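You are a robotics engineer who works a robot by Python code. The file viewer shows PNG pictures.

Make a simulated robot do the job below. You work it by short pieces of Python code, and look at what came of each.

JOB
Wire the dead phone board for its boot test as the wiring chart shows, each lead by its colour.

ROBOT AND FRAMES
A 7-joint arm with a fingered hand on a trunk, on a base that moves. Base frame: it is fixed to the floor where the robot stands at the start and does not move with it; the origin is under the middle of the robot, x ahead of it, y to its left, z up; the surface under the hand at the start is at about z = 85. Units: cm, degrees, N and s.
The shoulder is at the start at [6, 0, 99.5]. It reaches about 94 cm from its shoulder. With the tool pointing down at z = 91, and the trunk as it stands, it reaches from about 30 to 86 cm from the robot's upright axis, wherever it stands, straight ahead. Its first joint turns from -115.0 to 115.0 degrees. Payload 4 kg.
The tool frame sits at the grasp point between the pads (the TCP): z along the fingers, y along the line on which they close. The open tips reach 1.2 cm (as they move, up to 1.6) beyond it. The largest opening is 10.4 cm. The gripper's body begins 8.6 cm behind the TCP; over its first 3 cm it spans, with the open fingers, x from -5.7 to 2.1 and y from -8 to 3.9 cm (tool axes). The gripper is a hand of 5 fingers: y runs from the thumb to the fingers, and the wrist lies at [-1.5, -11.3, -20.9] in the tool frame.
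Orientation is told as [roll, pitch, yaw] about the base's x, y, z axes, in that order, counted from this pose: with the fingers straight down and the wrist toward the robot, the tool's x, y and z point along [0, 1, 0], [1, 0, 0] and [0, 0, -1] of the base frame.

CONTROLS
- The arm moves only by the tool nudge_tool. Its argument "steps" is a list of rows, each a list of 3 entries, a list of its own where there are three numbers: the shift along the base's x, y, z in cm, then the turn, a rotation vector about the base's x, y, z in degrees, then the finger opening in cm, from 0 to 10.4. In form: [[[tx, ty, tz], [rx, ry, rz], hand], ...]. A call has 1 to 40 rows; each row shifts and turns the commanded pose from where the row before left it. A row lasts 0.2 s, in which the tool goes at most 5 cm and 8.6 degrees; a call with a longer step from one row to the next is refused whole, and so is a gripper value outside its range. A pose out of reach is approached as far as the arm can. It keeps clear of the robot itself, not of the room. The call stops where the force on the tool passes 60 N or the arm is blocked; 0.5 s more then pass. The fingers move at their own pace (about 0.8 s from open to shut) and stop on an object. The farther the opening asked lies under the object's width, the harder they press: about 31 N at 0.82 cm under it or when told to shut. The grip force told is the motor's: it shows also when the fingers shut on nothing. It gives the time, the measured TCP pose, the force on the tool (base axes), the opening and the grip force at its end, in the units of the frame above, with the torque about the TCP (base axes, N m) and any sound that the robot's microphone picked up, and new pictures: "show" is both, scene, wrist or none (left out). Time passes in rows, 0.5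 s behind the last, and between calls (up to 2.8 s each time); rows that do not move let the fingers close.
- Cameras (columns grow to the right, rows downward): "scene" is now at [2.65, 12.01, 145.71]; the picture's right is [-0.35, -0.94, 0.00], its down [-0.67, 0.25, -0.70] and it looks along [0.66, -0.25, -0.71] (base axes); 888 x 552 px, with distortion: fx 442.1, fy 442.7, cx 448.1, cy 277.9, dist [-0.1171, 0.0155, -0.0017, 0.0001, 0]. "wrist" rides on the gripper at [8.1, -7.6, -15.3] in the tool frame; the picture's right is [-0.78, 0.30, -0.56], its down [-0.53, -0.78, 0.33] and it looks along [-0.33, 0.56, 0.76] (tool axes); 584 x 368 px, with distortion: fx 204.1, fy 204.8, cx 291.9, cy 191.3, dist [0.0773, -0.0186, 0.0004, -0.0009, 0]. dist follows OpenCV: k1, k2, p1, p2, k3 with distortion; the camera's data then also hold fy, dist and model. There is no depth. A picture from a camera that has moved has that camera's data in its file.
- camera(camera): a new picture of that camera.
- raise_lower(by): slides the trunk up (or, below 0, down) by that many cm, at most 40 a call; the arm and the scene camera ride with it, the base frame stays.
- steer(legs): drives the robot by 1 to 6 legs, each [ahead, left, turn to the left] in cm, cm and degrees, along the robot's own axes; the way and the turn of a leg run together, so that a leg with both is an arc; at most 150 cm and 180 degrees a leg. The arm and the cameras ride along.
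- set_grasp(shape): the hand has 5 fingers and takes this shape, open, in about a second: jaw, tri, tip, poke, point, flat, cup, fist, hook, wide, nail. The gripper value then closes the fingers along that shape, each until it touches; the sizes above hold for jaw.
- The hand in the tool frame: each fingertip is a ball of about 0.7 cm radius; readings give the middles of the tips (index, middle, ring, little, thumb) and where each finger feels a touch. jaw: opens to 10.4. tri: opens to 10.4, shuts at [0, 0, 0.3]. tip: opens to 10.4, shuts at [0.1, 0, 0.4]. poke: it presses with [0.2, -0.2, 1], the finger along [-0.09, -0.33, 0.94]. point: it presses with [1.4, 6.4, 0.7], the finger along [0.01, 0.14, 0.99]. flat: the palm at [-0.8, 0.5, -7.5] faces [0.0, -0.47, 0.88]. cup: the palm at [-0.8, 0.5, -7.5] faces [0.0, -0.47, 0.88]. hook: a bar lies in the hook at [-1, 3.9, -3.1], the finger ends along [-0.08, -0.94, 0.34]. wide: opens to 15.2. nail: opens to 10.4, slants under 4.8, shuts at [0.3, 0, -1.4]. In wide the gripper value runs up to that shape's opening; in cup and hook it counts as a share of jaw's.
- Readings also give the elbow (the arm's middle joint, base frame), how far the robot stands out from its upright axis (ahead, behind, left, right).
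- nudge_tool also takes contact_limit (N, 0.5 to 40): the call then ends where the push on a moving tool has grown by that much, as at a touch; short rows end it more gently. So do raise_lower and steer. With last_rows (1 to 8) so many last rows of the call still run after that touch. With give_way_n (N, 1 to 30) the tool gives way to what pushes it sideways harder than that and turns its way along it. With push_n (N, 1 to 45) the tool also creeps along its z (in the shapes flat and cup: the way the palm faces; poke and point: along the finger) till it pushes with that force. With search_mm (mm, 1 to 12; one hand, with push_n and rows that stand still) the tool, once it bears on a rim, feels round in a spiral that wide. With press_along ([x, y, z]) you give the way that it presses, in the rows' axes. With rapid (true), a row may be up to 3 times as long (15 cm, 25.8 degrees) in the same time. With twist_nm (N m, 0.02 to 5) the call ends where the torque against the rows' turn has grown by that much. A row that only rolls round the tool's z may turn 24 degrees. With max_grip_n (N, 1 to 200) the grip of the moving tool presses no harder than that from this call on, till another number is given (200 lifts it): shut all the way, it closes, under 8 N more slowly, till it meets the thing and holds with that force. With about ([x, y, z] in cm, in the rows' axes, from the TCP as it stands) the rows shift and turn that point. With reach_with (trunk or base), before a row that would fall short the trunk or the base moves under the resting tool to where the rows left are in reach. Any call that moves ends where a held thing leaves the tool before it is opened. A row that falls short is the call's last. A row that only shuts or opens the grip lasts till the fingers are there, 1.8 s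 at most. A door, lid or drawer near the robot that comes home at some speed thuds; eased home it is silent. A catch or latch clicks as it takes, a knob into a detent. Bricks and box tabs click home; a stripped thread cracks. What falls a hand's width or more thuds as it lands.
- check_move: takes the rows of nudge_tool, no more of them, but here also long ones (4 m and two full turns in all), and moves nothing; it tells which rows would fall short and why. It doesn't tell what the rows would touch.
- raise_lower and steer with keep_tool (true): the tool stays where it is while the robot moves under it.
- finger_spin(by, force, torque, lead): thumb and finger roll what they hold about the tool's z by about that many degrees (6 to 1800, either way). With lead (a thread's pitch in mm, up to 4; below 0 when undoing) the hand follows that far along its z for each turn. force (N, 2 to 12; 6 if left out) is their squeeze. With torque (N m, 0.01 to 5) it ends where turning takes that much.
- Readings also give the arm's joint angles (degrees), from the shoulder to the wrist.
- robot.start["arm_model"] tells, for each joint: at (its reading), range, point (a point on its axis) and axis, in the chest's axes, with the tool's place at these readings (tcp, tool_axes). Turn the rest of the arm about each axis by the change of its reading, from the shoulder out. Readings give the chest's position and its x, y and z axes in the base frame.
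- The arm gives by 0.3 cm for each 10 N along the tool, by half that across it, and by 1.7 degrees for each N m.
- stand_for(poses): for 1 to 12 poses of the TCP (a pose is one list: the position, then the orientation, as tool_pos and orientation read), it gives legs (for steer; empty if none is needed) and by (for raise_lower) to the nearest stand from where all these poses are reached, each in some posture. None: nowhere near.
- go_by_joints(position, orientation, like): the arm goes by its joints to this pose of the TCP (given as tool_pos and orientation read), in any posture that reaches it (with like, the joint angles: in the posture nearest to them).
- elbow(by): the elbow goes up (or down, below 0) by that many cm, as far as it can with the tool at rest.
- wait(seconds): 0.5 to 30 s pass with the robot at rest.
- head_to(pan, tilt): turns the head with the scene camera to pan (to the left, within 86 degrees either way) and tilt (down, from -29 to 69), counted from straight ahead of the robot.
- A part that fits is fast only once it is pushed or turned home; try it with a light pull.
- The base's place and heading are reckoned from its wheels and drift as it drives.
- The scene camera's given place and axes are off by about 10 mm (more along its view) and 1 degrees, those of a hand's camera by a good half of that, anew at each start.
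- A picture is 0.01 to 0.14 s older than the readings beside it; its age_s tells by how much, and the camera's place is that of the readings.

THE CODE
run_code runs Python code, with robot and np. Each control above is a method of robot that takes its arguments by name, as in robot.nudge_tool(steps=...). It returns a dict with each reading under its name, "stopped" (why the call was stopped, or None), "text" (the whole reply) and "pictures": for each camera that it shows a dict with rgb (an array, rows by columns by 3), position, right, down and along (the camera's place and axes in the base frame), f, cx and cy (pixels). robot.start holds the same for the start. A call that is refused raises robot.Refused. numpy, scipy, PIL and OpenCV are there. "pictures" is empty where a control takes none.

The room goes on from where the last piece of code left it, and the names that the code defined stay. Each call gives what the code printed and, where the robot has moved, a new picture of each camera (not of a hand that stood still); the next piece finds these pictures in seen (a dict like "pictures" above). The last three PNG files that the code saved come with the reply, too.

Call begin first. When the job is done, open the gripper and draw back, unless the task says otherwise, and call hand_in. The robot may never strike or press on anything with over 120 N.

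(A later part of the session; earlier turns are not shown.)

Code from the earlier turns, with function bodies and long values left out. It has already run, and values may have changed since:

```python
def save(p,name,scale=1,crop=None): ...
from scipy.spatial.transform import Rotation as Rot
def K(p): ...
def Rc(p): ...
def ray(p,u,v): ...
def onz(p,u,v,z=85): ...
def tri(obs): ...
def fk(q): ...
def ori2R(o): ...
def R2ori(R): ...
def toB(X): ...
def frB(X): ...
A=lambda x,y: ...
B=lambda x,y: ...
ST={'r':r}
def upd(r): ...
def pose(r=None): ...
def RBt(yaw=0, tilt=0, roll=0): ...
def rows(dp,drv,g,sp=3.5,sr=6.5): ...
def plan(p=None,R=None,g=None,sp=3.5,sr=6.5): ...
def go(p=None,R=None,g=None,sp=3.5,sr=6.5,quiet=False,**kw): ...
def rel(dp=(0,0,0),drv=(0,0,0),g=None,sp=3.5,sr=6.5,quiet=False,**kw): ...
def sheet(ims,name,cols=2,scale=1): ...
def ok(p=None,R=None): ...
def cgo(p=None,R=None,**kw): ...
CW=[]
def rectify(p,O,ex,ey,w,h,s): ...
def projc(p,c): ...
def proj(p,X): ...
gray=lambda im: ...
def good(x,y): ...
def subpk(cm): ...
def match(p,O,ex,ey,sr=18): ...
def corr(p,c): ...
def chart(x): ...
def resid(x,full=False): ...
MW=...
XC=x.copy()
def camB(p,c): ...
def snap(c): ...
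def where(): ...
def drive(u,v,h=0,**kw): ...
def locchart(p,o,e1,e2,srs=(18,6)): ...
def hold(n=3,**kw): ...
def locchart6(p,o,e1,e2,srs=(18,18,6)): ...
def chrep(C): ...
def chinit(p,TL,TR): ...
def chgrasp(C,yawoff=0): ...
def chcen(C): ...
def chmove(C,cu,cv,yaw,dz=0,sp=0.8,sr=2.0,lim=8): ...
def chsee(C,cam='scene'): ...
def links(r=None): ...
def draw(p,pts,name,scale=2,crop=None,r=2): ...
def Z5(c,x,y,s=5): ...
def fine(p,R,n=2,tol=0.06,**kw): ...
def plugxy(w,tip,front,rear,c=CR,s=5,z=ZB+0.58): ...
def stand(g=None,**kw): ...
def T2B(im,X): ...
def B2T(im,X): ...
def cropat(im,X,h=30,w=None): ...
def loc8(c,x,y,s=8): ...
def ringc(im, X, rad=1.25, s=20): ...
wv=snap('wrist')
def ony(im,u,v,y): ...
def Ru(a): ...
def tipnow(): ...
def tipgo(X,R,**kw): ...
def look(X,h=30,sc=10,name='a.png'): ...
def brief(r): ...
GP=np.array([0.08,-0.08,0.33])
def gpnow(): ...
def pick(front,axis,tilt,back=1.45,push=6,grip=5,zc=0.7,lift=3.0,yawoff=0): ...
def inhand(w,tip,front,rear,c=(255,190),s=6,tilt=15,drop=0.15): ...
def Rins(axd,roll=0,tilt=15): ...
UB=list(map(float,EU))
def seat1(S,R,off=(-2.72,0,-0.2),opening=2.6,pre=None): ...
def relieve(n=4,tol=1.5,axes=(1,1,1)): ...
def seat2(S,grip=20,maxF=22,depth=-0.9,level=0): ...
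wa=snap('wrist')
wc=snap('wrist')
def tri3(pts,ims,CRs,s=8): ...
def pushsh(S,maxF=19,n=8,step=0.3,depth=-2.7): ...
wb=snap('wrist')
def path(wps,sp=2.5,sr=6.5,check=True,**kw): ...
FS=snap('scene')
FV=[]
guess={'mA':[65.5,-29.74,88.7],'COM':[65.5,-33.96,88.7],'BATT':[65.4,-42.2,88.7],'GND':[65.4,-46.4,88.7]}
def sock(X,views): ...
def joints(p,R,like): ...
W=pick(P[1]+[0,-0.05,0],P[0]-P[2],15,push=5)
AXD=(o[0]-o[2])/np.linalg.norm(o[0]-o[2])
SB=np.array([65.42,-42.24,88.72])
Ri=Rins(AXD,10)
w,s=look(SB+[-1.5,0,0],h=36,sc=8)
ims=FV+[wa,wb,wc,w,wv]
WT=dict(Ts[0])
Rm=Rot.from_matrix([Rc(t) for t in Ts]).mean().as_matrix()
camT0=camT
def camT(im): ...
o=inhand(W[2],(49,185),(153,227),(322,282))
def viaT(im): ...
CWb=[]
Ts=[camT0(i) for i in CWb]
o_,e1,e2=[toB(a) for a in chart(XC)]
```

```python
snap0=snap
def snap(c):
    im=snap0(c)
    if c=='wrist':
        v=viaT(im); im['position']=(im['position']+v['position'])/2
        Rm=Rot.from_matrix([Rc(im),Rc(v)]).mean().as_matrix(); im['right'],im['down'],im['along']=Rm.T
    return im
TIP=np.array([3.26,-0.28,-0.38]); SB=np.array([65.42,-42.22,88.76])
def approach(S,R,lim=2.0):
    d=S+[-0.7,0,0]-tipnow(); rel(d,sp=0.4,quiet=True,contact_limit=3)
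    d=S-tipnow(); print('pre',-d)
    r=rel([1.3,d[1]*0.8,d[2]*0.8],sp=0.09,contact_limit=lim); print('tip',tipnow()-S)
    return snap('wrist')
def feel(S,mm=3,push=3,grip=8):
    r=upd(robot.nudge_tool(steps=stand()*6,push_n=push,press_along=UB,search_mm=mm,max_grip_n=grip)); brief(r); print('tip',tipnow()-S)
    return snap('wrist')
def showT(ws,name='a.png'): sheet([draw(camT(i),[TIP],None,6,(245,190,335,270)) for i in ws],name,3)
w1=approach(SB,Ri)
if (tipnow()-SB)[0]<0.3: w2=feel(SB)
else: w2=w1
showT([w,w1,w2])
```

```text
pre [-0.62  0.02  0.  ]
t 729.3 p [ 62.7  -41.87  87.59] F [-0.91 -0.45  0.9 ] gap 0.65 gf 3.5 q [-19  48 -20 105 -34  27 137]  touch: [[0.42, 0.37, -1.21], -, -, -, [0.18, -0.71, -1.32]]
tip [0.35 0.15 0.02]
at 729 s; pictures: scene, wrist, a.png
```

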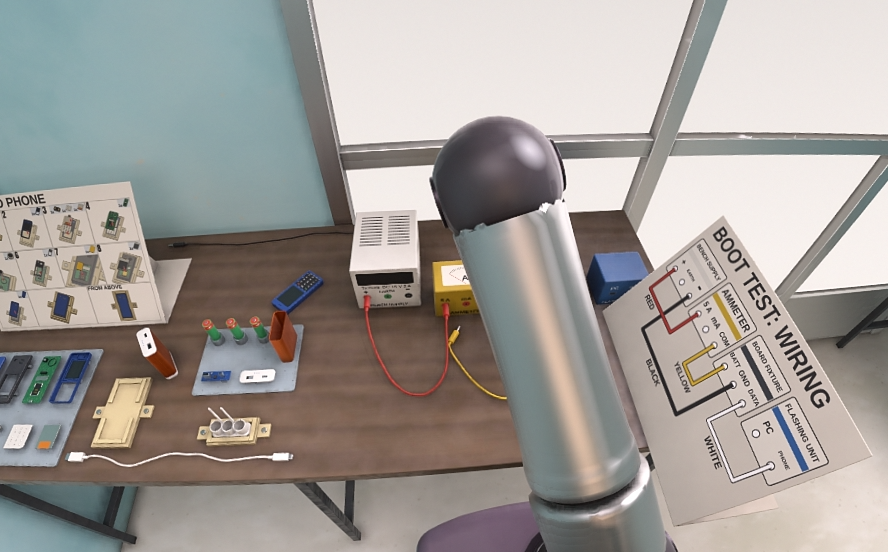

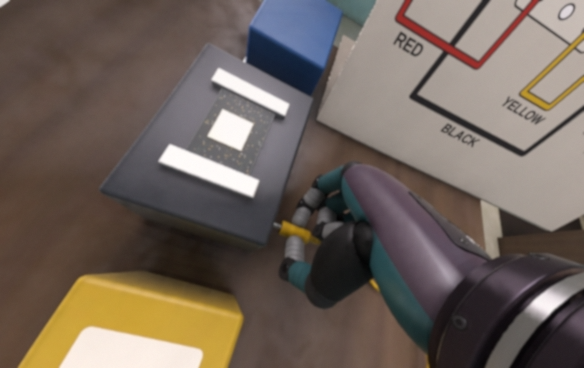

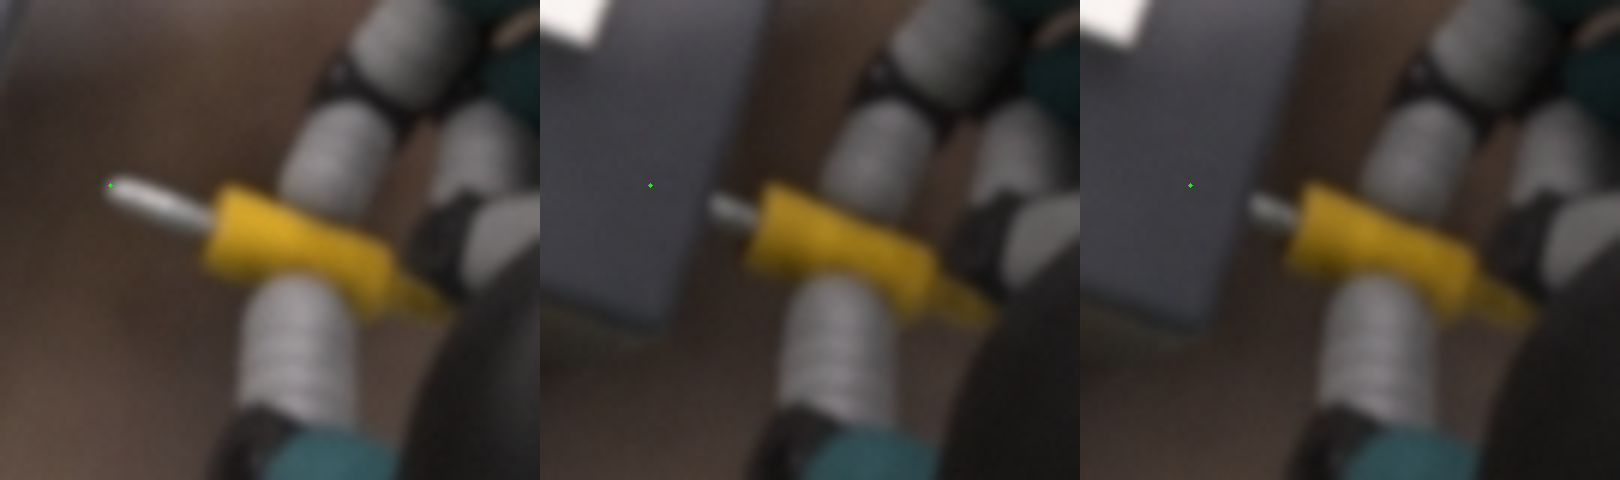

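```python
r=rel([0.7,-0.05,0],sp=0.1,contact_limit=3.5); print('tip',tipnow()-SB)
w3=snap('wrist')
r=rel(g=2.2)
p,R=pose()
go(p-R[:,2]*3.5+[-1,0,0],sp=0.7,contact_limit=3)
cgo([58,-44,95],RBt(-85,20),sp=1.5,sr=4); hold(2); wa=snap('wrist')
sheet([draw(camT(w3),[TIP],None,6,(245,190,335,270)),draw(wa,[SB+[-d,0,0] for d in (0,1,2,3)],None,8,cropat(wa,SB+[-1.7,0,0],30))],'a.png',2)
```

```text
t 731.3 p [ 63.31 -41.91  87.61] F [-4.18  0.54  1.2 ] gap 0.51 gf 5.7 q [-18  48 -20 103 -33  27 136]  touch: [[0.16, 0.26, -0.98], -, -, -, [0.3, -0.86, -1.05]]
tip [0.96 0.11 0.04]
t 733.1 p [ 63.33 -41.96  87.6 ] F [-0.41  0.27  0.07] gap 2.28 gf 0.1 q [-18  48 -20 103 -33  27 136] 
t 735.1 p [ 61.61 -42.73  91.  ] F [-0.52  0.79 -0.3 ] gap 2.27 gf 0.0 q [-18  42 -20 108 -33  29 134] 
t 736.5 p [ 57.94 -43.79  94.97] F [-0.49  0.28 -0.1 ] gap 2.27 gf 0.0 q [-40  39 -42 122 -51  17 148] 
t 736.9 p [ 57.91 -43.78  94.98] F [0.2  0.19 0.16] gap 2.27 gf 0.0 q [-40  39 -42 122 -51  17 148]
at 737 s; pictures: scene, wrist, a.png
```

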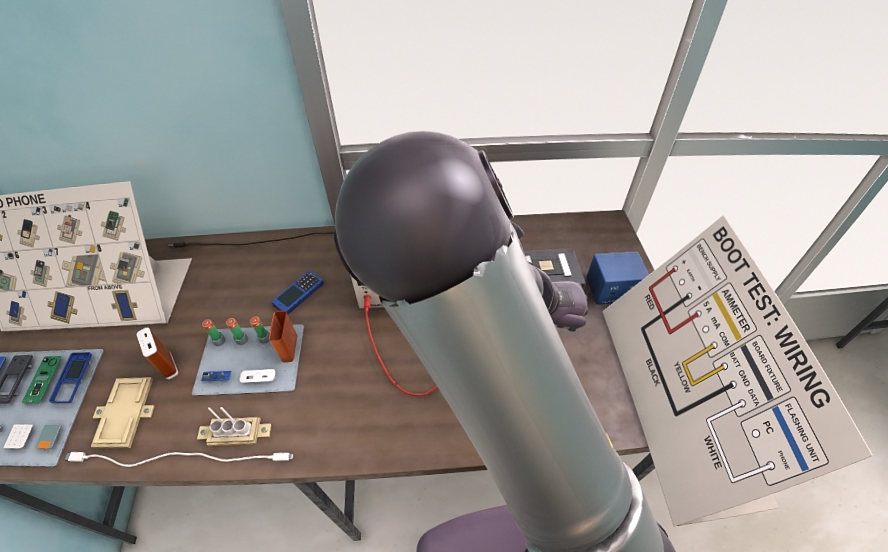

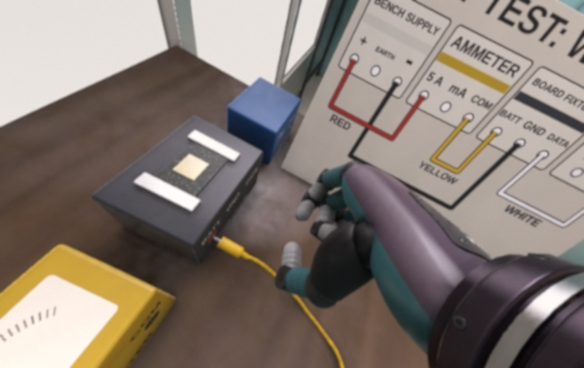

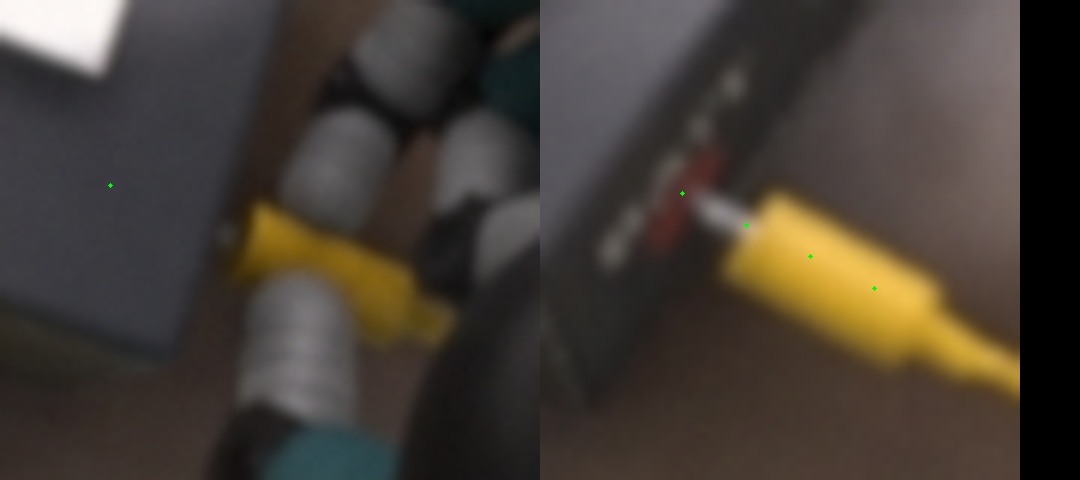

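```python
def pushsh(S,maxF=17,n=9,step=0.3,depth=-2.6,lift=0.33):
    WS=[snap('wrist')]; snapd=False; F=np.zeros(3); up=0
    for i in range(n):
        dz=0
        if i>=1 and up<lift-1e-6: dz=lift/3; up+=dz
        lat=np.clip(F*0.012,-0.06,0.06)*(np.abs(F)>2)
        r=rel([step,lat[1],dz+lat[2]],sp=0.17,contact_limit=14,quiet=True); F=toB(r['wrist_force']); print('   ',gpnow()-S,F,r['finger_gap'],r['stopped'] or '')
        WS.append(snap('wrist'))
        if 'heard' in r['text']: snapd=True; print([l for l in r['text'].split('\n') if 'heard' in l]); break
        if r['stopped'] or F[0]<-maxF or (gpnow()-S)[0]>depth: break
    r=rel([-0.9,0,0],sp=0.25); print(gpnow()-S)
    sheet([draw(i,[S],None,4,(240,200,320,270)) for i in WS[:1]+WS[1::2][-2:]+WS[-1:]],'b.png',4)
    return snapd
Ri=Ru(10)@RBt(-90,22)
w=seat1(SB,Ri,off=(-4.65,0.03,-0.38),opening=2.2)
r=rel(g=0.2,max_grip_n=25); hold(2)
okp=pushsh(SB)
```

```text
t 740.7 p [ 57.92 -43.78  94.98] F [0.08 0.08 0.21] gap 2.14 gf 0.2 q [-40  39 -42 122 -51  17 148] 
t 743.9 p [ 60.61 -42.18  88.75] F [ 0.19  0.05 -0.2 ] gap 2.14 gf 0.0 q [-31  47 -34 116 -42   9 149] 
t 745.3 p [ 60.51 -42.39  88.56] F [ 0.9   0.14 -0.8 ] gap 2.14 gf 0.0 q [-30  48 -34 116 -41  10 149] 
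[-4.71 -0.05 -0.46] elbow [ 36.81 -22.67 138.8 ]
t 746.7 p [ 60.48 -42.42  88.56] F [-0.43  0.03  0.27] gap 0.0 gf 14.2 q [-30  48 -34 116 -41  10 149]  touch: [[0.38, 0.11, -0.05], -, -, -, [0.19, -0.24, -0.05]]
t 747.7 p [ 60.5  -42.43  88.56] F [-0.84  0.14  0.06] gap 0.0 gf 11.2 q [-30  48 -34 116 -41  10 149]  touch: [[0.25, 0.07, 0.0], -, -, -, [0.2, -0.27, -0.1]]
    [-4.61 -0.02 -0.54] [-3.87  0.93  0.5 ] 0.0 
    [-4.27 -0.1  -0.44] [-3.71 -0.06 -0.1 ] 0.0 
    [-4.23 -0.07 -0.31] [-8.95  0.19 -1.6 ] 0.0 
    [-4.14 -0.05 -0.26] [-12.09   1.83  -2.6 ] 0.0 
    [-3.81 -0.18 -0.57] [-13.11  -0.51  -9.1 ] 0.0 
    [-3.77 -0.21 -0.6 ] [-18.58   0.2   -8.5 ] 0.0 
t 755.4 p [ 61.28 -42.44  88.42] F [-1.41 -1.31 -8.4 ] gap 0.0 gf 25.2 q [-29  48 -32 114 -42  11 148] 
[-3.94 -0.09 -0.6 ]
at 756 s; pictures: scene, wrist, a.png, b.png
```

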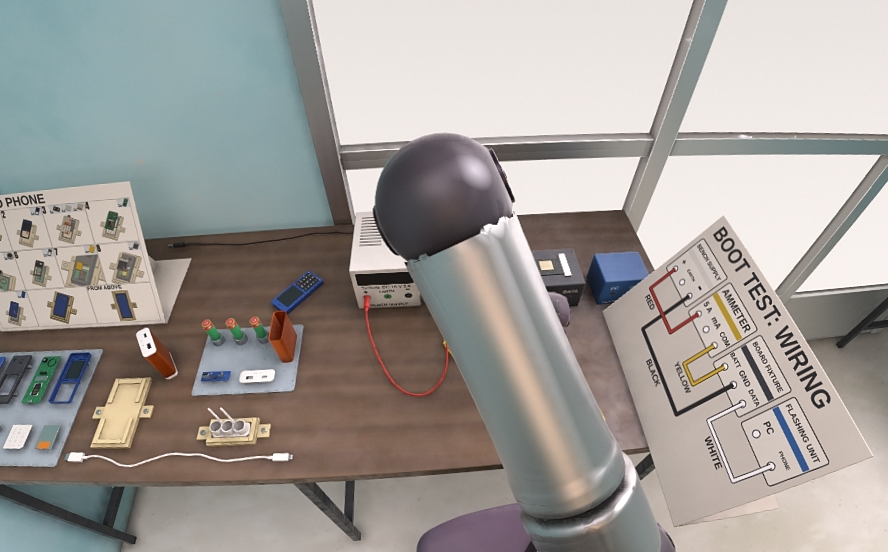

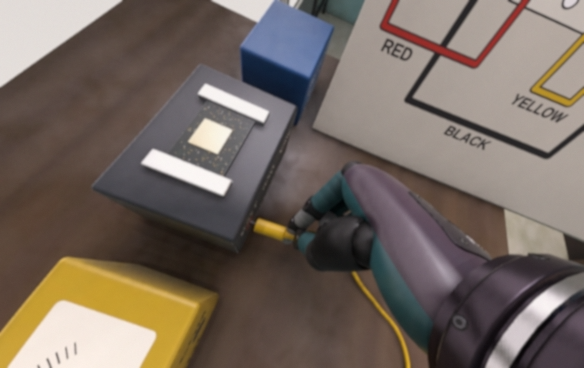

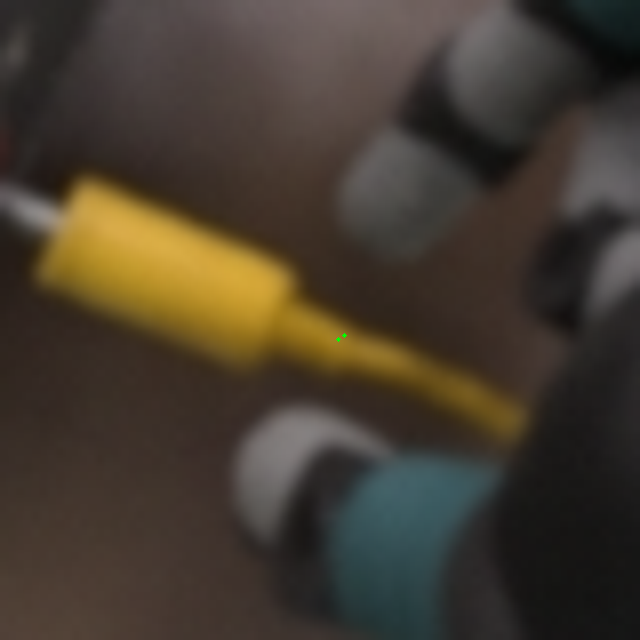

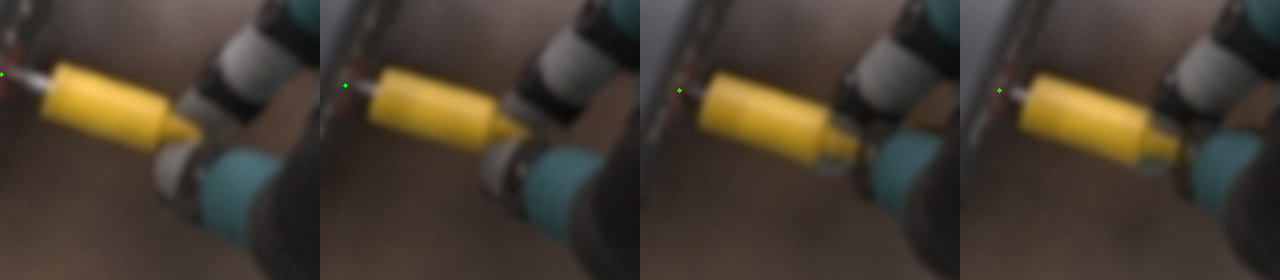

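```python
rel([-0.3,0,-0.2],quiet=True); r=rel(g=2.2); hold(2)
p,R=pose()
go(SB+[-4.3,0,0.1]-R@GP,R,sp=0.3,contact_limit=2.5); hold(1); print(gpnow()-SB)
wa=snap('wrist')
save(draw(wa,[SB+[-d,0,0] for d in (0,1,2,3)]+[gpnow()],None,8,(240,195,330,275)),'a.png')
```

```text
t 757.5 p [ 60.94 -42.41  88.51] F [ 0.89 -0.55 -2.88] gap 2.14 gf 0.1 q [-30  48 -33 115 -42  10 149] 
t 757.9 p [ 60.92 -42.42  88.5 ] F [-0.34 -0.14  0.34] gap 2.14 gf 0.1 q [-30  48 -33 115 -42  10 149] 
t 759.0 p [ 61.15 -42.47  89.09] F [-0.88  0.59  0.3 ] gap 2.14 gf 0.1 q [-29  46 -32 115 -42  11 148] 
t 759.3 p [ 61.12 -42.51  89.12] F [-0.16 -0.4  -0.31] gap 2.14 gf 0.0 q [-29  46 -32 115 -42  11 148] 
[-4.1  -0.16  0.1 ]
at 759 s; pictures: scene, wrist, a.png
```

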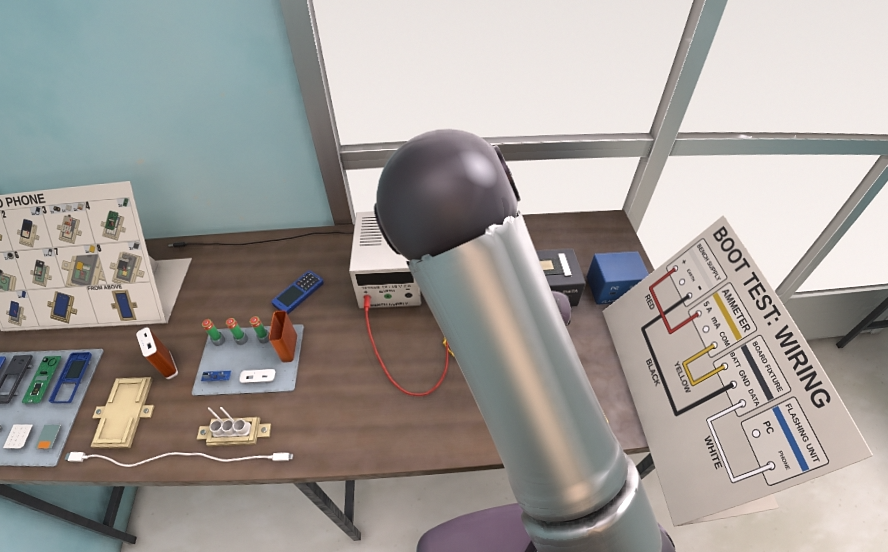

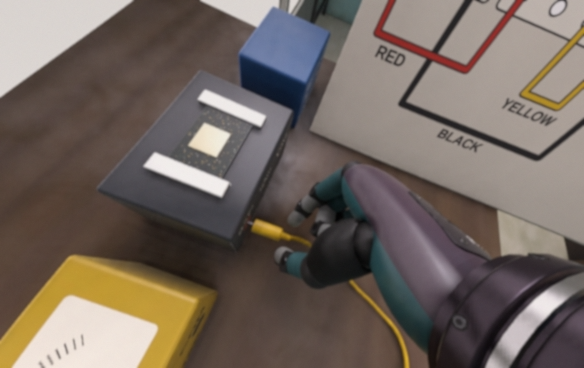

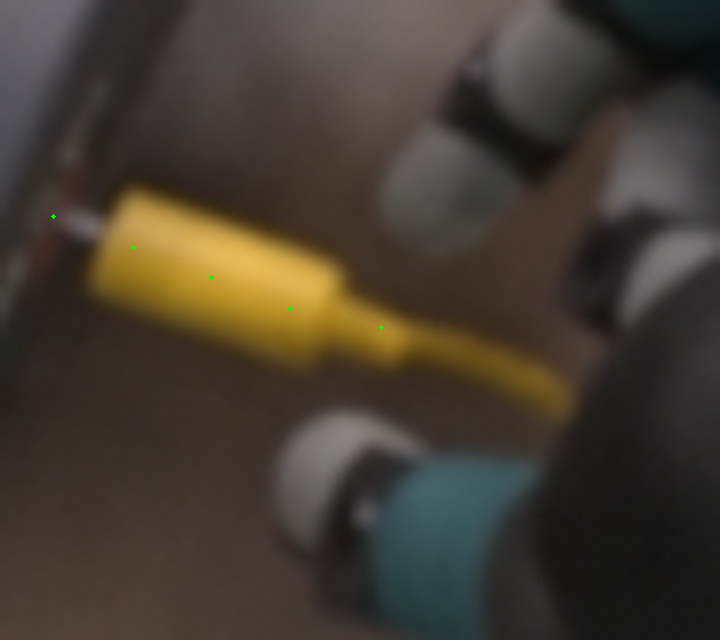

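```python
rel([-0.1,0.12,0],quiet=True)
r=rel(g=0.3,max_grip_n=25); hold(2); print(gpnow()-SB)
okp=pushsh(SB,lift=0,depth=-2.7)
```

```text
t 761.5 p [ 60.89 -42.23  89.24] F [-0.32  0.16 -0.26] gap 0.37 gf 8.6 q [-29  46 -32 115 -42  11 148]  touch: [[0.33, 0.23, 0.26], -, -, -, [0.12, -0.31, 0.2]]
t 762.5 p [ 60.93 -42.21  89.26] F [-1.16 -0.01 -0.26] gap 0.02 gf 2.2 q [-29  46 -32 115 -42  11 148]  touch: [[0.24, 0.1, 0.43], -, -, -, [0.04, -0.47, 0.39]]
[-4.29  0.14  0.24]
    [-4.11 -0.02  0.27] [-1.04  0.03  0.1 ] 0.0 
    [-3.85 -0.08  0.21] [-4.37  0.48  0.2 ] 0.0 
    [-3.67 -0.03  0.13] [-7.12 -0.46 -0.4 ] 0.0 
    [-3.51 -0.1   0.15] [-8.53 -0.63  0.2 ] 0.0 
    [-3.16 -0.07  0.13] [-7.3 -0.2  0.7] 0.0 
    [-2.96  0.1   0.26] [-8.79  0.34  0.9 ] 0.0 
    [-2.65 -0.01  0.16] [-10.09  -0.22   2.4 ] 0.0 
t 768.9 p [ 62.04 -42.34  89.1 ] F [-2.02 -0.96  0.8 ] gap 0.0 gf 1.1 q [-27  47 -30 113 -43  13 148]  touch: [[0.1, 0.37, 0.56], -, -, -, [-0.04, -0.69, 0.52]]
[-3.18  0.01  0.08]
at 769 s; pictures: scene, wrist, b.png
```

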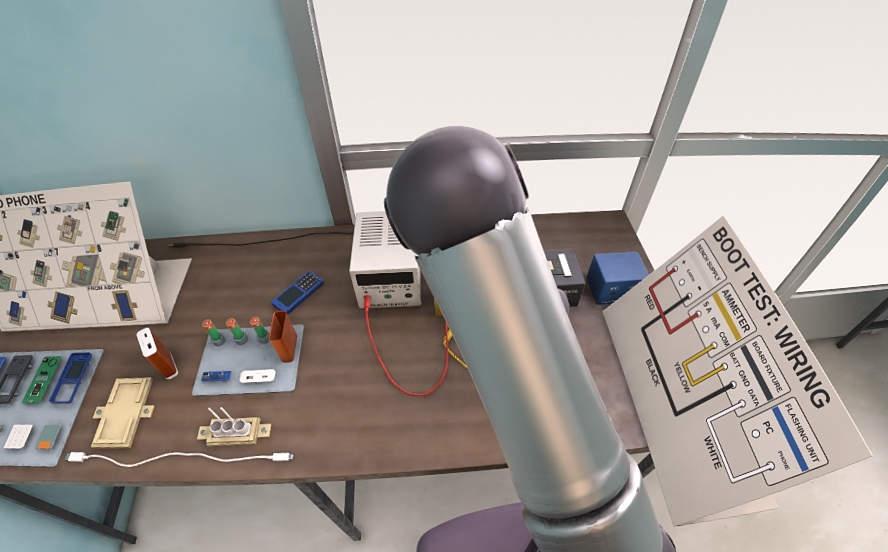

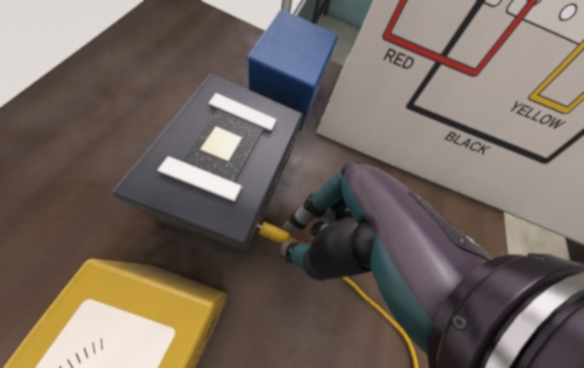

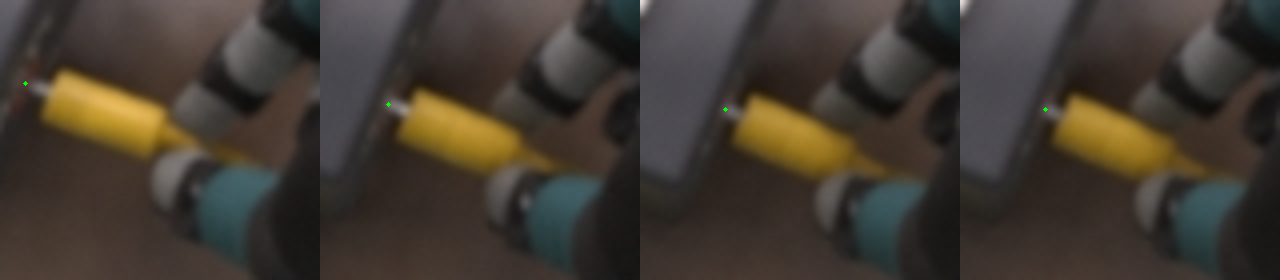

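```python
r=rel(g=2.2); hold(1)
p,R=pose()
go(SB+[-2.35,0,-0.08]-R@GP,R,sp=0.3,contact_limit=2.5); hold(1); print(gpnow()-SB)
wa=snap('wrist')
def cz(n=3):
    T=[];C_=[]
    for i in range(n):
        r=upd(robot.nudge_tool(steps=stand())); t=r.get('touch')
        if t is not None and t[0] is not None and t[4] is not None and len(np.shape(t[0])) and len(np.shape(t[4])): T.append([t[0],t[4]])
        C_.append([r['fingertips'][0],r['fingertips'][4]])
    print('touch',np.mean(T,0).tolist() if T else None,'tips',np.round(np.mean(C_,0),2).tolist(),'gap',r['finger_gap'],'gf',r['gripper_force'])
r=rel(g=0,max_grip_n=20); print(r.get('touch')); cz()
wb=snap('wrist')
sheet([draw(i,[SB+[-d,0,0] for d in (0,1,2,3)],None,6,(245,195,330,275)) for i in(wa,wb)],'a.png')
```

```text
t 770.3 p [ 62.04 -42.29  89.11] F [-0.79 -0.1   0.12] gap 2.29 gf 0.1 q [-27  46 -30 113 -43  13 148] 
t 770.6 p [ 62.04 -42.29  89.11] F [ 0.21 -0.41 -0.37] gap 2.3 gf 0.0 q [-27  46 -30 113 -43  13 148] 
t 771.6 p [ 62.89 -42.41  89.11] F [ 0.03 -0.51  0.1 ] gap 2.3 gf 0.1 q [-26  47 -29 111 -42  14 148] 
t 771.8 p [ 62.88 -42.42  89.12] F [-0.66  0.2   0.16] gap 2.3 gf 0.0 q [-26  47 -29 111 -42  14 148] 
[-2.34 -0.07  0.1 ]
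t 773.6 p [ 62.78 -42.31  89.06] F [ 0.05 -0.04  0.34] gap 0.78 gf 19.8 q [-26  47 -29 111 -42  14 148]  touch: [[0.19, 0.26, 0.4], -, -, -, [-0.08, -0.85, 0.37]]
[[0.19, 0.26, 0.4], None, None, None, [-0.08, -0.85, 0.37]]
touch [[0.18666666666666668, 0.31, 0.39333333333333337], [-0.07333333333333333, -0.8166666666666668, 0.31]] tips [[0.18, 0.73, 0.41], [0.05, -1.32, 0.22]] gap 0.75 gf 19.7
at 775 s; pictures: scene, wrist, a.png
```

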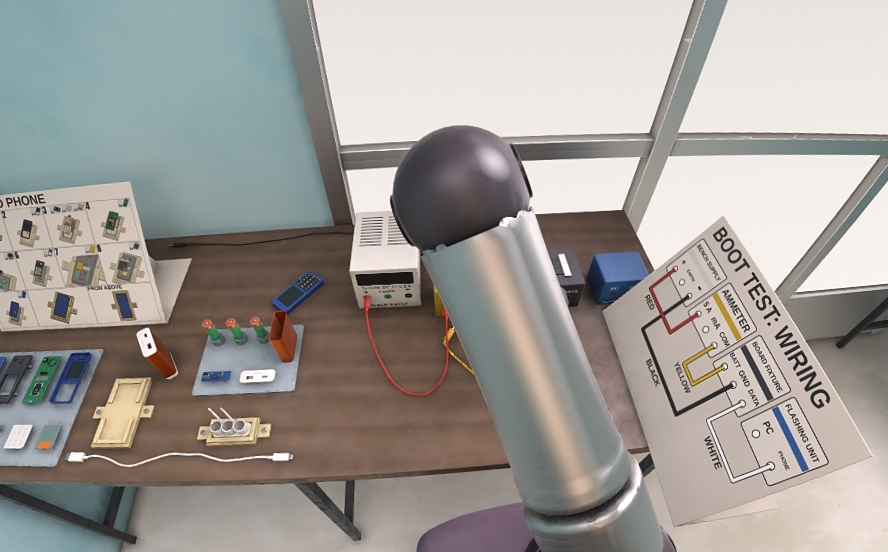

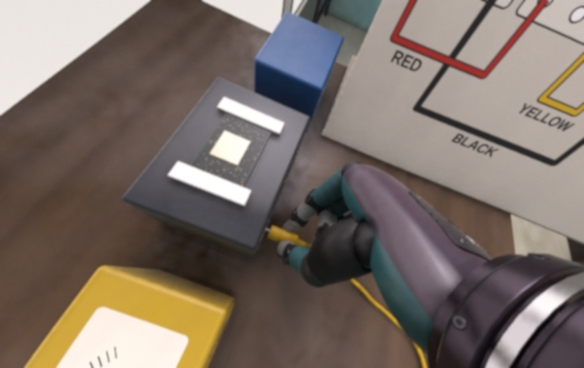

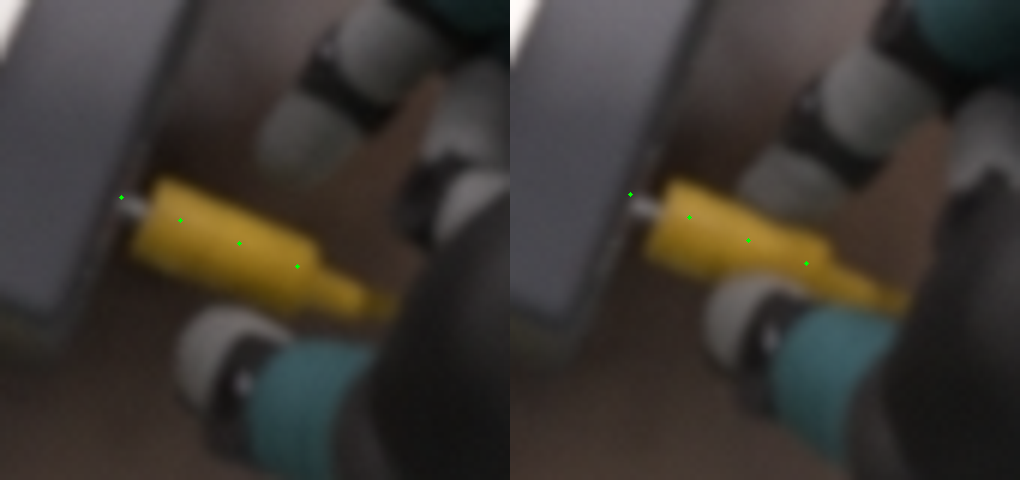

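```python
def pushF(S,F=14,n=8,gw=1):
    kw=dict(give_way_n=gw) if gw else {}
    r=upd(robot.nudge_tool(steps=stand()*n,push_n=F,press_along=UB,**kw)); brief(r); print('   ',gpnow()-S)
    return 'heard' in r['text']
okp=pushF(SB,14,8)
wc=snap('wrist')
sheet([draw(i,[SB+[-d,0,0] for d in (0,1,2,3)],None,6,(245,195,330,275)) for i in(wb,wc)],'a.png')
```

```text
t 776.4 p [ 63.22 -42.46  89.11] F [-10.41   0.16   1.53] gap 0.74 gf 19.8 q [-24  47 -28 110 -42  16 146]  touch: [[0.08, 0.36, 0.41], -, -, -, [-0.41, -0.75, 0.18]]
    [-2.   -0.12  0.09]
at 776 s; pictures: scene, wrist, a.png
```

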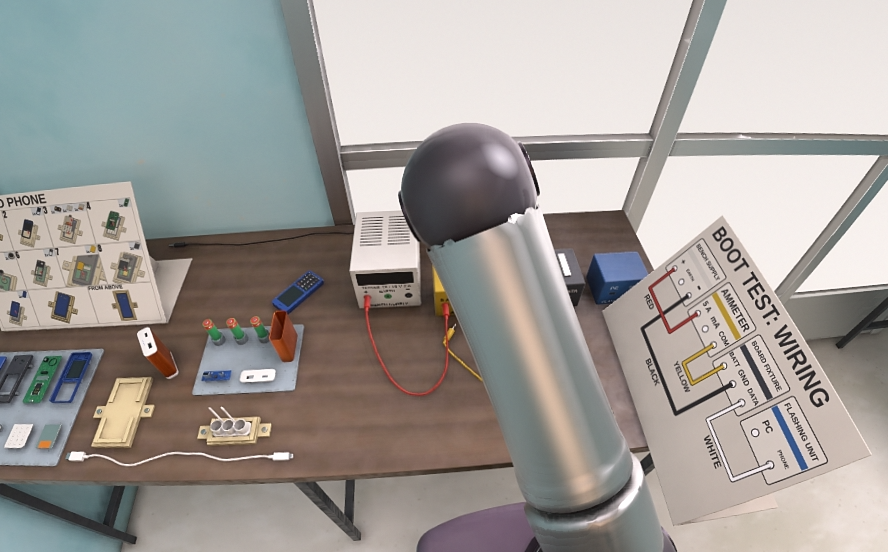

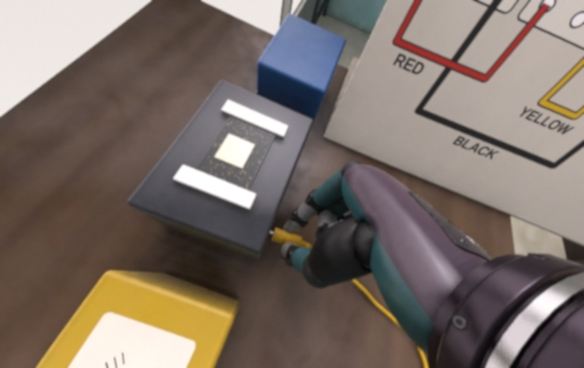

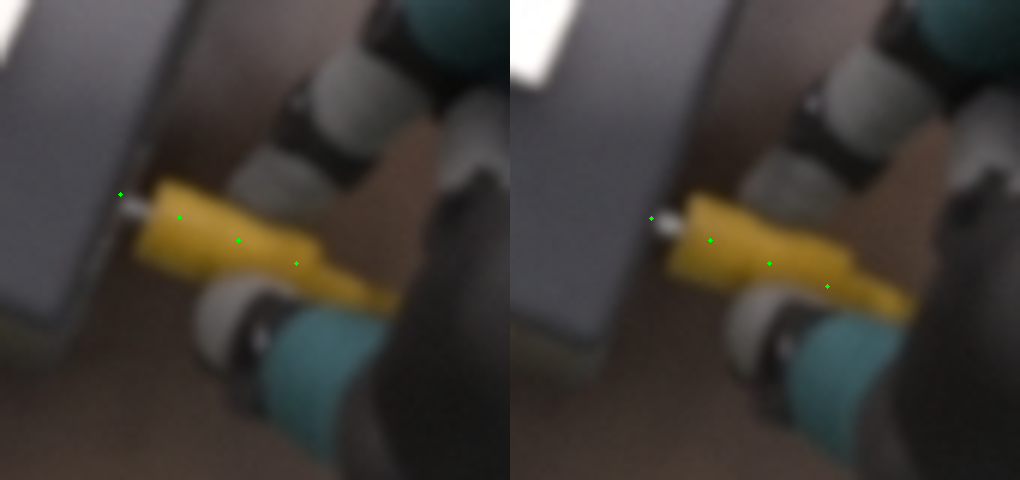

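```python
okp=pushF(SB,17,10)
wd=snap('wrist')
sheet([draw(i,[SB+[-d,0,0] for d in (0,1,2,3)],None,6,(245,195,330,275)) for i in(wc,wd)],'a.png')
```

```text
t 778.6 p [ 63.67 -42.54  89.17] F [-14.22   0.33   1.54] gap 0.75 gf 19.9 q [-23  47 -27 109 -41  17 145]  touch: [[0.09, 0.32, 0.45], -, -, -, [-0.56, -0.8, 0.21]]
    [-1.55 -0.2   0.15]
at 779 s; pictures: scene, wrist, a.png
```

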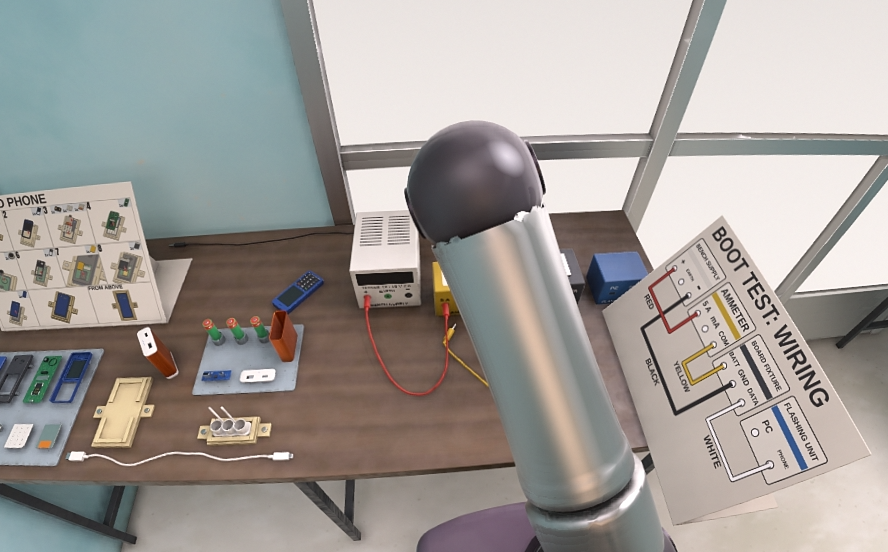

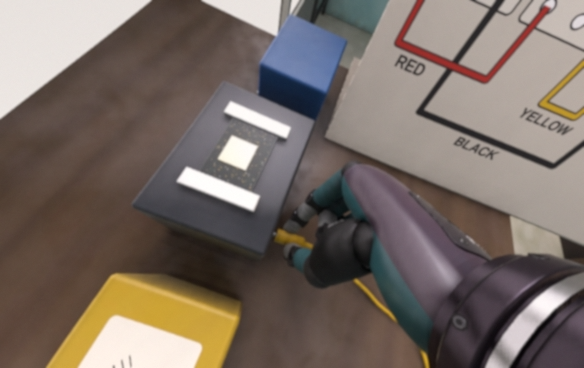

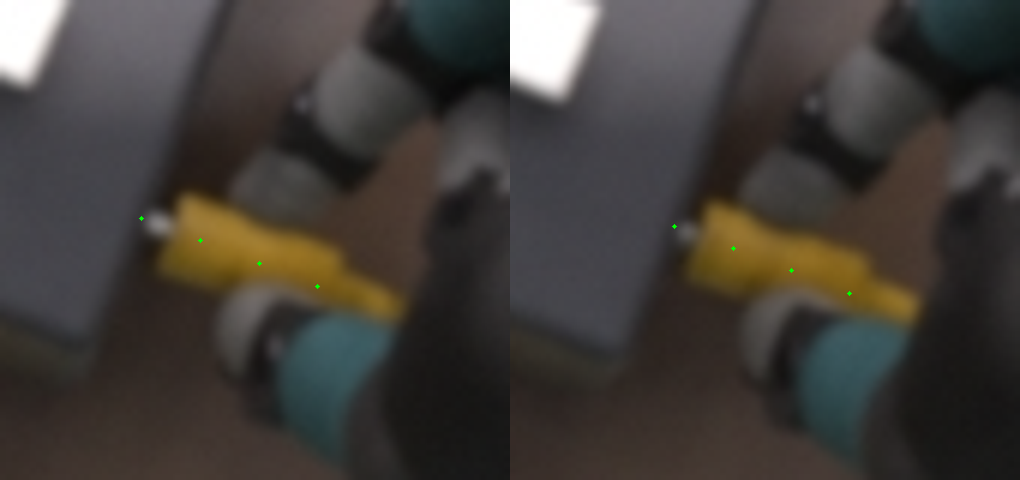

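```python
rel([-0.6,0,0],sp=0.2); r=rel(g=2.2); hold(1)
p,R=pose()
tgt=SB+[-4.2,-0.08,-0.03]
go(tgt-R@GP,R,sp=0.3,contact_limit=2.5); hold(1); print(gpnow()-SB)
r=rel((tgt-gpnow())*0.6,g=0.3,max_grip_n=8); cz(); print(gpnow()-SB)
wa=snap('wrist')
save(draw(wa,[SB+[-d,0,0] for d in (0,1,2,3)]+[gpnow()],None,8,(240,195,330,275)),'a.png')
```

```text
t 779.5 p [ 63.4  -42.61  89.16] F [-7.66 -0.4   1.7 ] gap 0.71 gf 20.0 q [-24  47 -27 109 -41  16 145]  touch: [[0.1, 0.28, 0.41], -, -, -, [-0.5, -0.78, 0.18]]
t 781.7 p [ 63.44 -42.51  89.12] F [-0.52  0.31  0.12] gap 2.32 gf 0.0 q [-24  47 -28 110 -41  16 145] 
t 782.0 p [ 63.44 -42.51  89.12] F [-0.33 -0.58 -0.05] gap 2.32 gf 0.0 q [-24  47 -28 110 -41  16 145] 
t 784.2 p [ 61.39 -42.33  89.15] F [0.8  0.11 0.  ] gap 2.32 gf 0.1 q [-28  47 -32 114 -42  13 148] 
t 784.7 p [ 61.39 -42.33  89.14] F [-0.18  0.41 -0.18] gap 2.32 gf 0.0 q [-28  47 -31 114 -42  13 148] 
[-3.83  0.01  0.12]
t 785.5 p [ 60.96 -42.37  89.04] F [0.55 0.25 0.4 ] gap 0.92 gf 3.0 q [-29  47 -32 114 -42  12 148] 
touch [[0.17666666666666667, 0.19999999999999998, 0.34], [0.07333333333333333, -0.27, 0.21]] tips [[0.18, 0.7, 0.29], [0.02, -0.89, 0.18]] gap 0.53 gf 6.5
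[-4.25  0.    0.01]
at 788 s; pictures: scene, wrist, a.png
```

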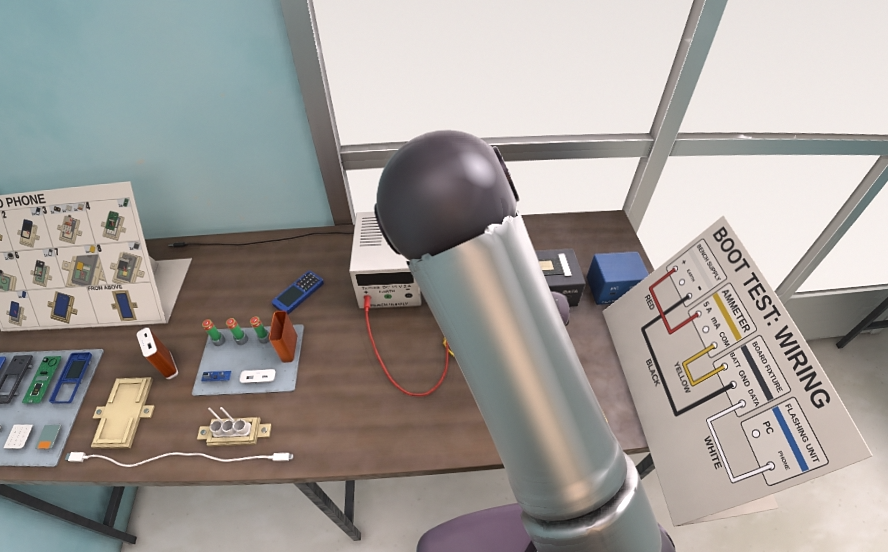

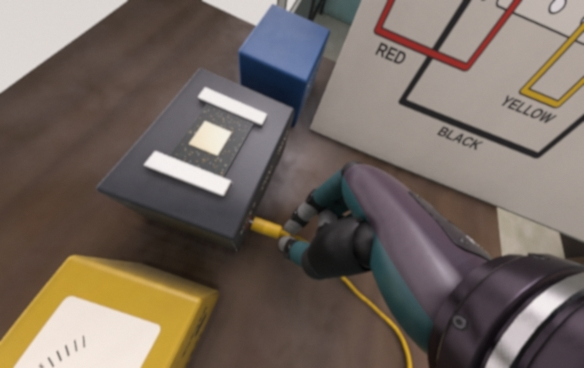

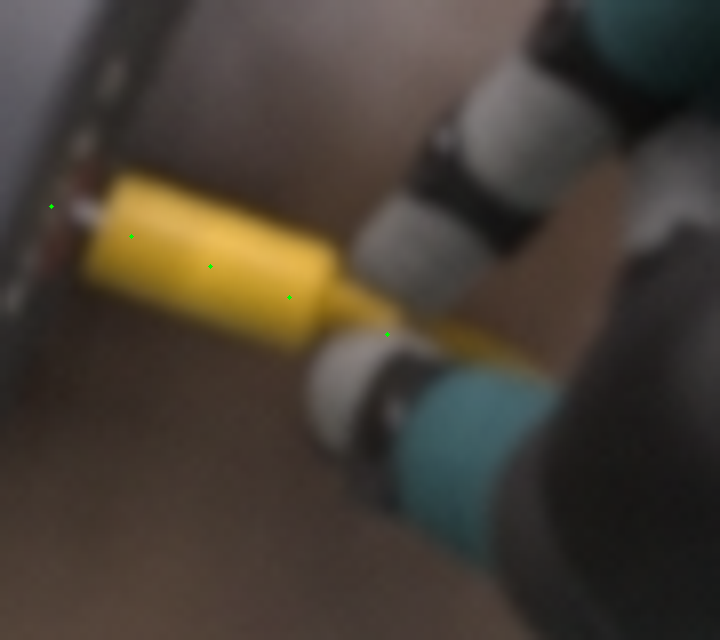

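```python
okp=pushsh(SB,lift=0,depth=-2.6,maxF=18,n=10)
```

```text
[-3.82  0.08 -0.07] [-3.    0.75  0.3 ] 0.46 
    [-3.63  0.04 -0.03] [-3.58  1.01  0.2 ] 0.27 
    [-3.5   0.03 -0.07] [-6.25  0.91 -0.4 ] 0.27 
    [-3.03  0.11 -0.07] [-6.83  0.76 -0.6 ] 0.05 
    [-2.93 -0.06 -0.04] [-7.64  1.47  1.5 ] 0.05 
    [-2.34  0.12 -0.01] [-2.3   1.25 -0.5 ] 0.05 
t 794.7 p [ 62.17 -42.37  89.09] F [2.75 0.94 0.1 ] gap 0.06 gf 0.5 q [-28  47 -31 112 -41  13 147]  touch: [[0.1, 0.46, 0.38], -, -, -, [0.1, -0.66, 0.26]]
[-3.06 -0.03  0.07]
at 795 s; pictures: scene, wrist, b.png
```

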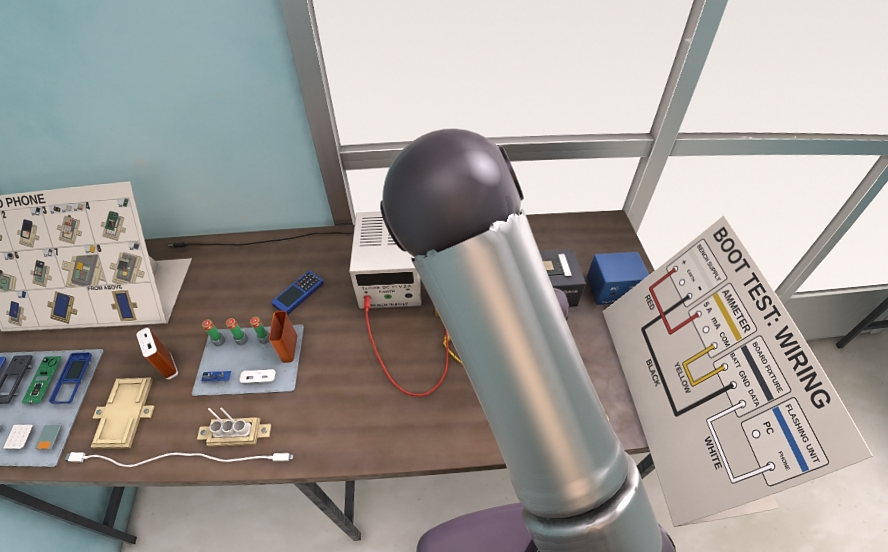

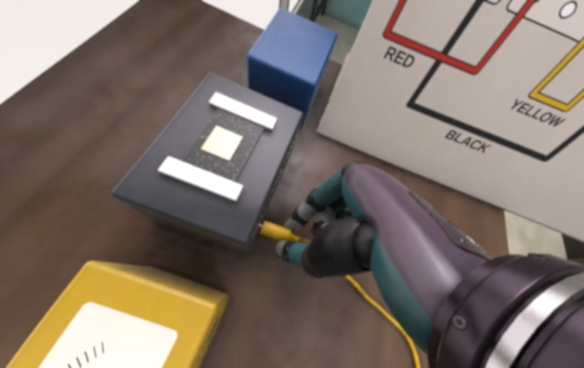

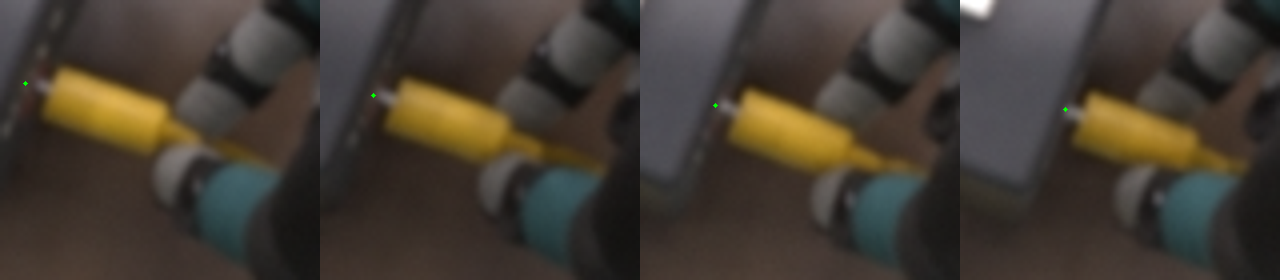

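```python
r=rel(g=2.3); hold(1)
Ry=Rot.from_rotvec([0,0,np.radians(-15)]).as_matrix()@Ru(5)@RBt(-90,18)
tgt=SB+[-2.45,-0.03,0.0]
go(tgt-Ry@GP,Ry,sp=0.3,sr=3,contact_limit=2.5); hold(1); print(gpnow()-SB)
r=rel((tgt-gpnow())*0.7); print(gpnow()-SB)
r=rel(g=0,max_grip_n=17); cz(2); print(gpnow()-SB)
def pushsteps(S,maxF=18,n=8,step=0.3,depth=-1.1):
    WS=[snap('wrist')]; snapd=False; F=np.zeros(3)
    for i in range(n):
        lat=np.clip(F*0.012,-0.06,0.06)*(np.abs(F)>2)
        r=rel([step,lat[1],lat[2]],sp=0.17,contact_limit=14,quiet=True); F=toB(r['wrist_force']); t=r.get('touch'); print('   ',gpnow()-S,F,r['finger_gap'],t and (t[0],t[4]),r['stopped'] or '')
        WS.append(snap('wrist'))
        if 'heard' in r['text']: snapd=True; print([l for l in r['text'].split('\n') if 'heard' in l]); break
        if r['stopped'] or F[0]<-maxF or (gpnow()-S)[0]>depth: break
    for i in range(10):
        F=toB(ST['r']['wrist_force'])
        if F[0]>(1.5 if snapd else -1.5): break
        lat=np.clip(F*0.012,-0.06,0.06)*(np.abs(F)>2)
        rel([-0.3 if F[0]<-4 else -0.15,lat[1],lat[2]],sp=0.15,quiet=True)
    brief(ST['r']); print('eased',gpnow()-S)
    sheet([draw(i,[S],None,5,(245,200,325,270)) for i in WS[:1]+WS[-2:]],'b.png',3)
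    return snapd
okp=pushsteps(SB)
```

```text
t 795.9 p [ 62.04 -42.33  88.99] F [ 0.93  0.85 -0.33] gap 2.41 gf 0.1 q [-28  47 -31 113 -41  13 147] 
t 796.1 p [ 62.05 -42.31  88.98] F [-0.18 -0.02 -0.78] gap 2.38 gf 0.2 q [-28  47 -31 113 -41  13 147] 
t 797.8 p [ 62.72 -42.14  89.03] F [ 0.55  0.25 -0.2 ] gap 2.38 gf 0.0 q [-25  49 -24 103 -33  33 149] 
t 798.0 p [ 62.7  -42.14  89.02] F [ 0.3   0.47 -0.3 ] gap 2.38 gf 0.1 q [-25  49 -24 103 -33  34 148] 
[-2.52  0.14 -0.02]
t 798.8 p [ 62.86 -42.42  89.12] F [-0.21 -0.78  0.2 ] gap 2.38 gf 0.1 q [-25  49 -24 103 -33  33 148] 
[-2.36 -0.14  0.08]
t 800.2 p [ 62.89 -42.38  89.11] F [-0.21  0.12  0.09] gap 0.69 gf 17.2 q [-25  49 -24 103 -33  33 148]  touch: [[0.09, 0.3, 0.26], -, -, -, [-0.03, -1.08, 0.2]]
touch [[0.05, 0.29, 0.275], [-0.01, -0.8500000000000001, 0.245]] tips [[0.11, 0.63, 0.41], [-0.14, -1.4, 0.27]] gap 0.58 gf 16.8
[-2.33 -0.1   0.08]
    [-2.29 -0.16  0.06] [-2.65  0.63  0.  ] 0.57 ([0.07, 0.29, 0.3], [0.01, -0.86, 0.18]) 
    [-2.09 -0.12 -0.02] [-6.37  0.98 -0.4 ] 0.57 ([0.05, 0.27, 0.34], [-0.12, -0.9, 0.21]) 
    [-2.07 -0.25  0.04] [-9.5   2.22  0.9 ] 0.55 ([-0.06, 0.34, 0.23], [-0.2, -0.93, 0.27]) 
    [-1.5  -0.08 -0.03] [-7.94  0.67  0.  ] 0.54 ([0.09, 0.3, 0.24], [-0.03, -0.93, 0.21]) 
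['heard: snap']
t 806.6 p [ 63.36 -42.35  89.02] F [ 3.56  1.78 -0.3 ] gap 0.46 gf 17.3 q [-25  50 -24 102 -32  34 148]  touch: [[0.12, 0.31, 0.3], -, -, -, [0.09, -0.89, 0.31]]
eased [-1.86 -0.07 -0.02]
at 807 s; pictures: scene, wrist, b.png
```

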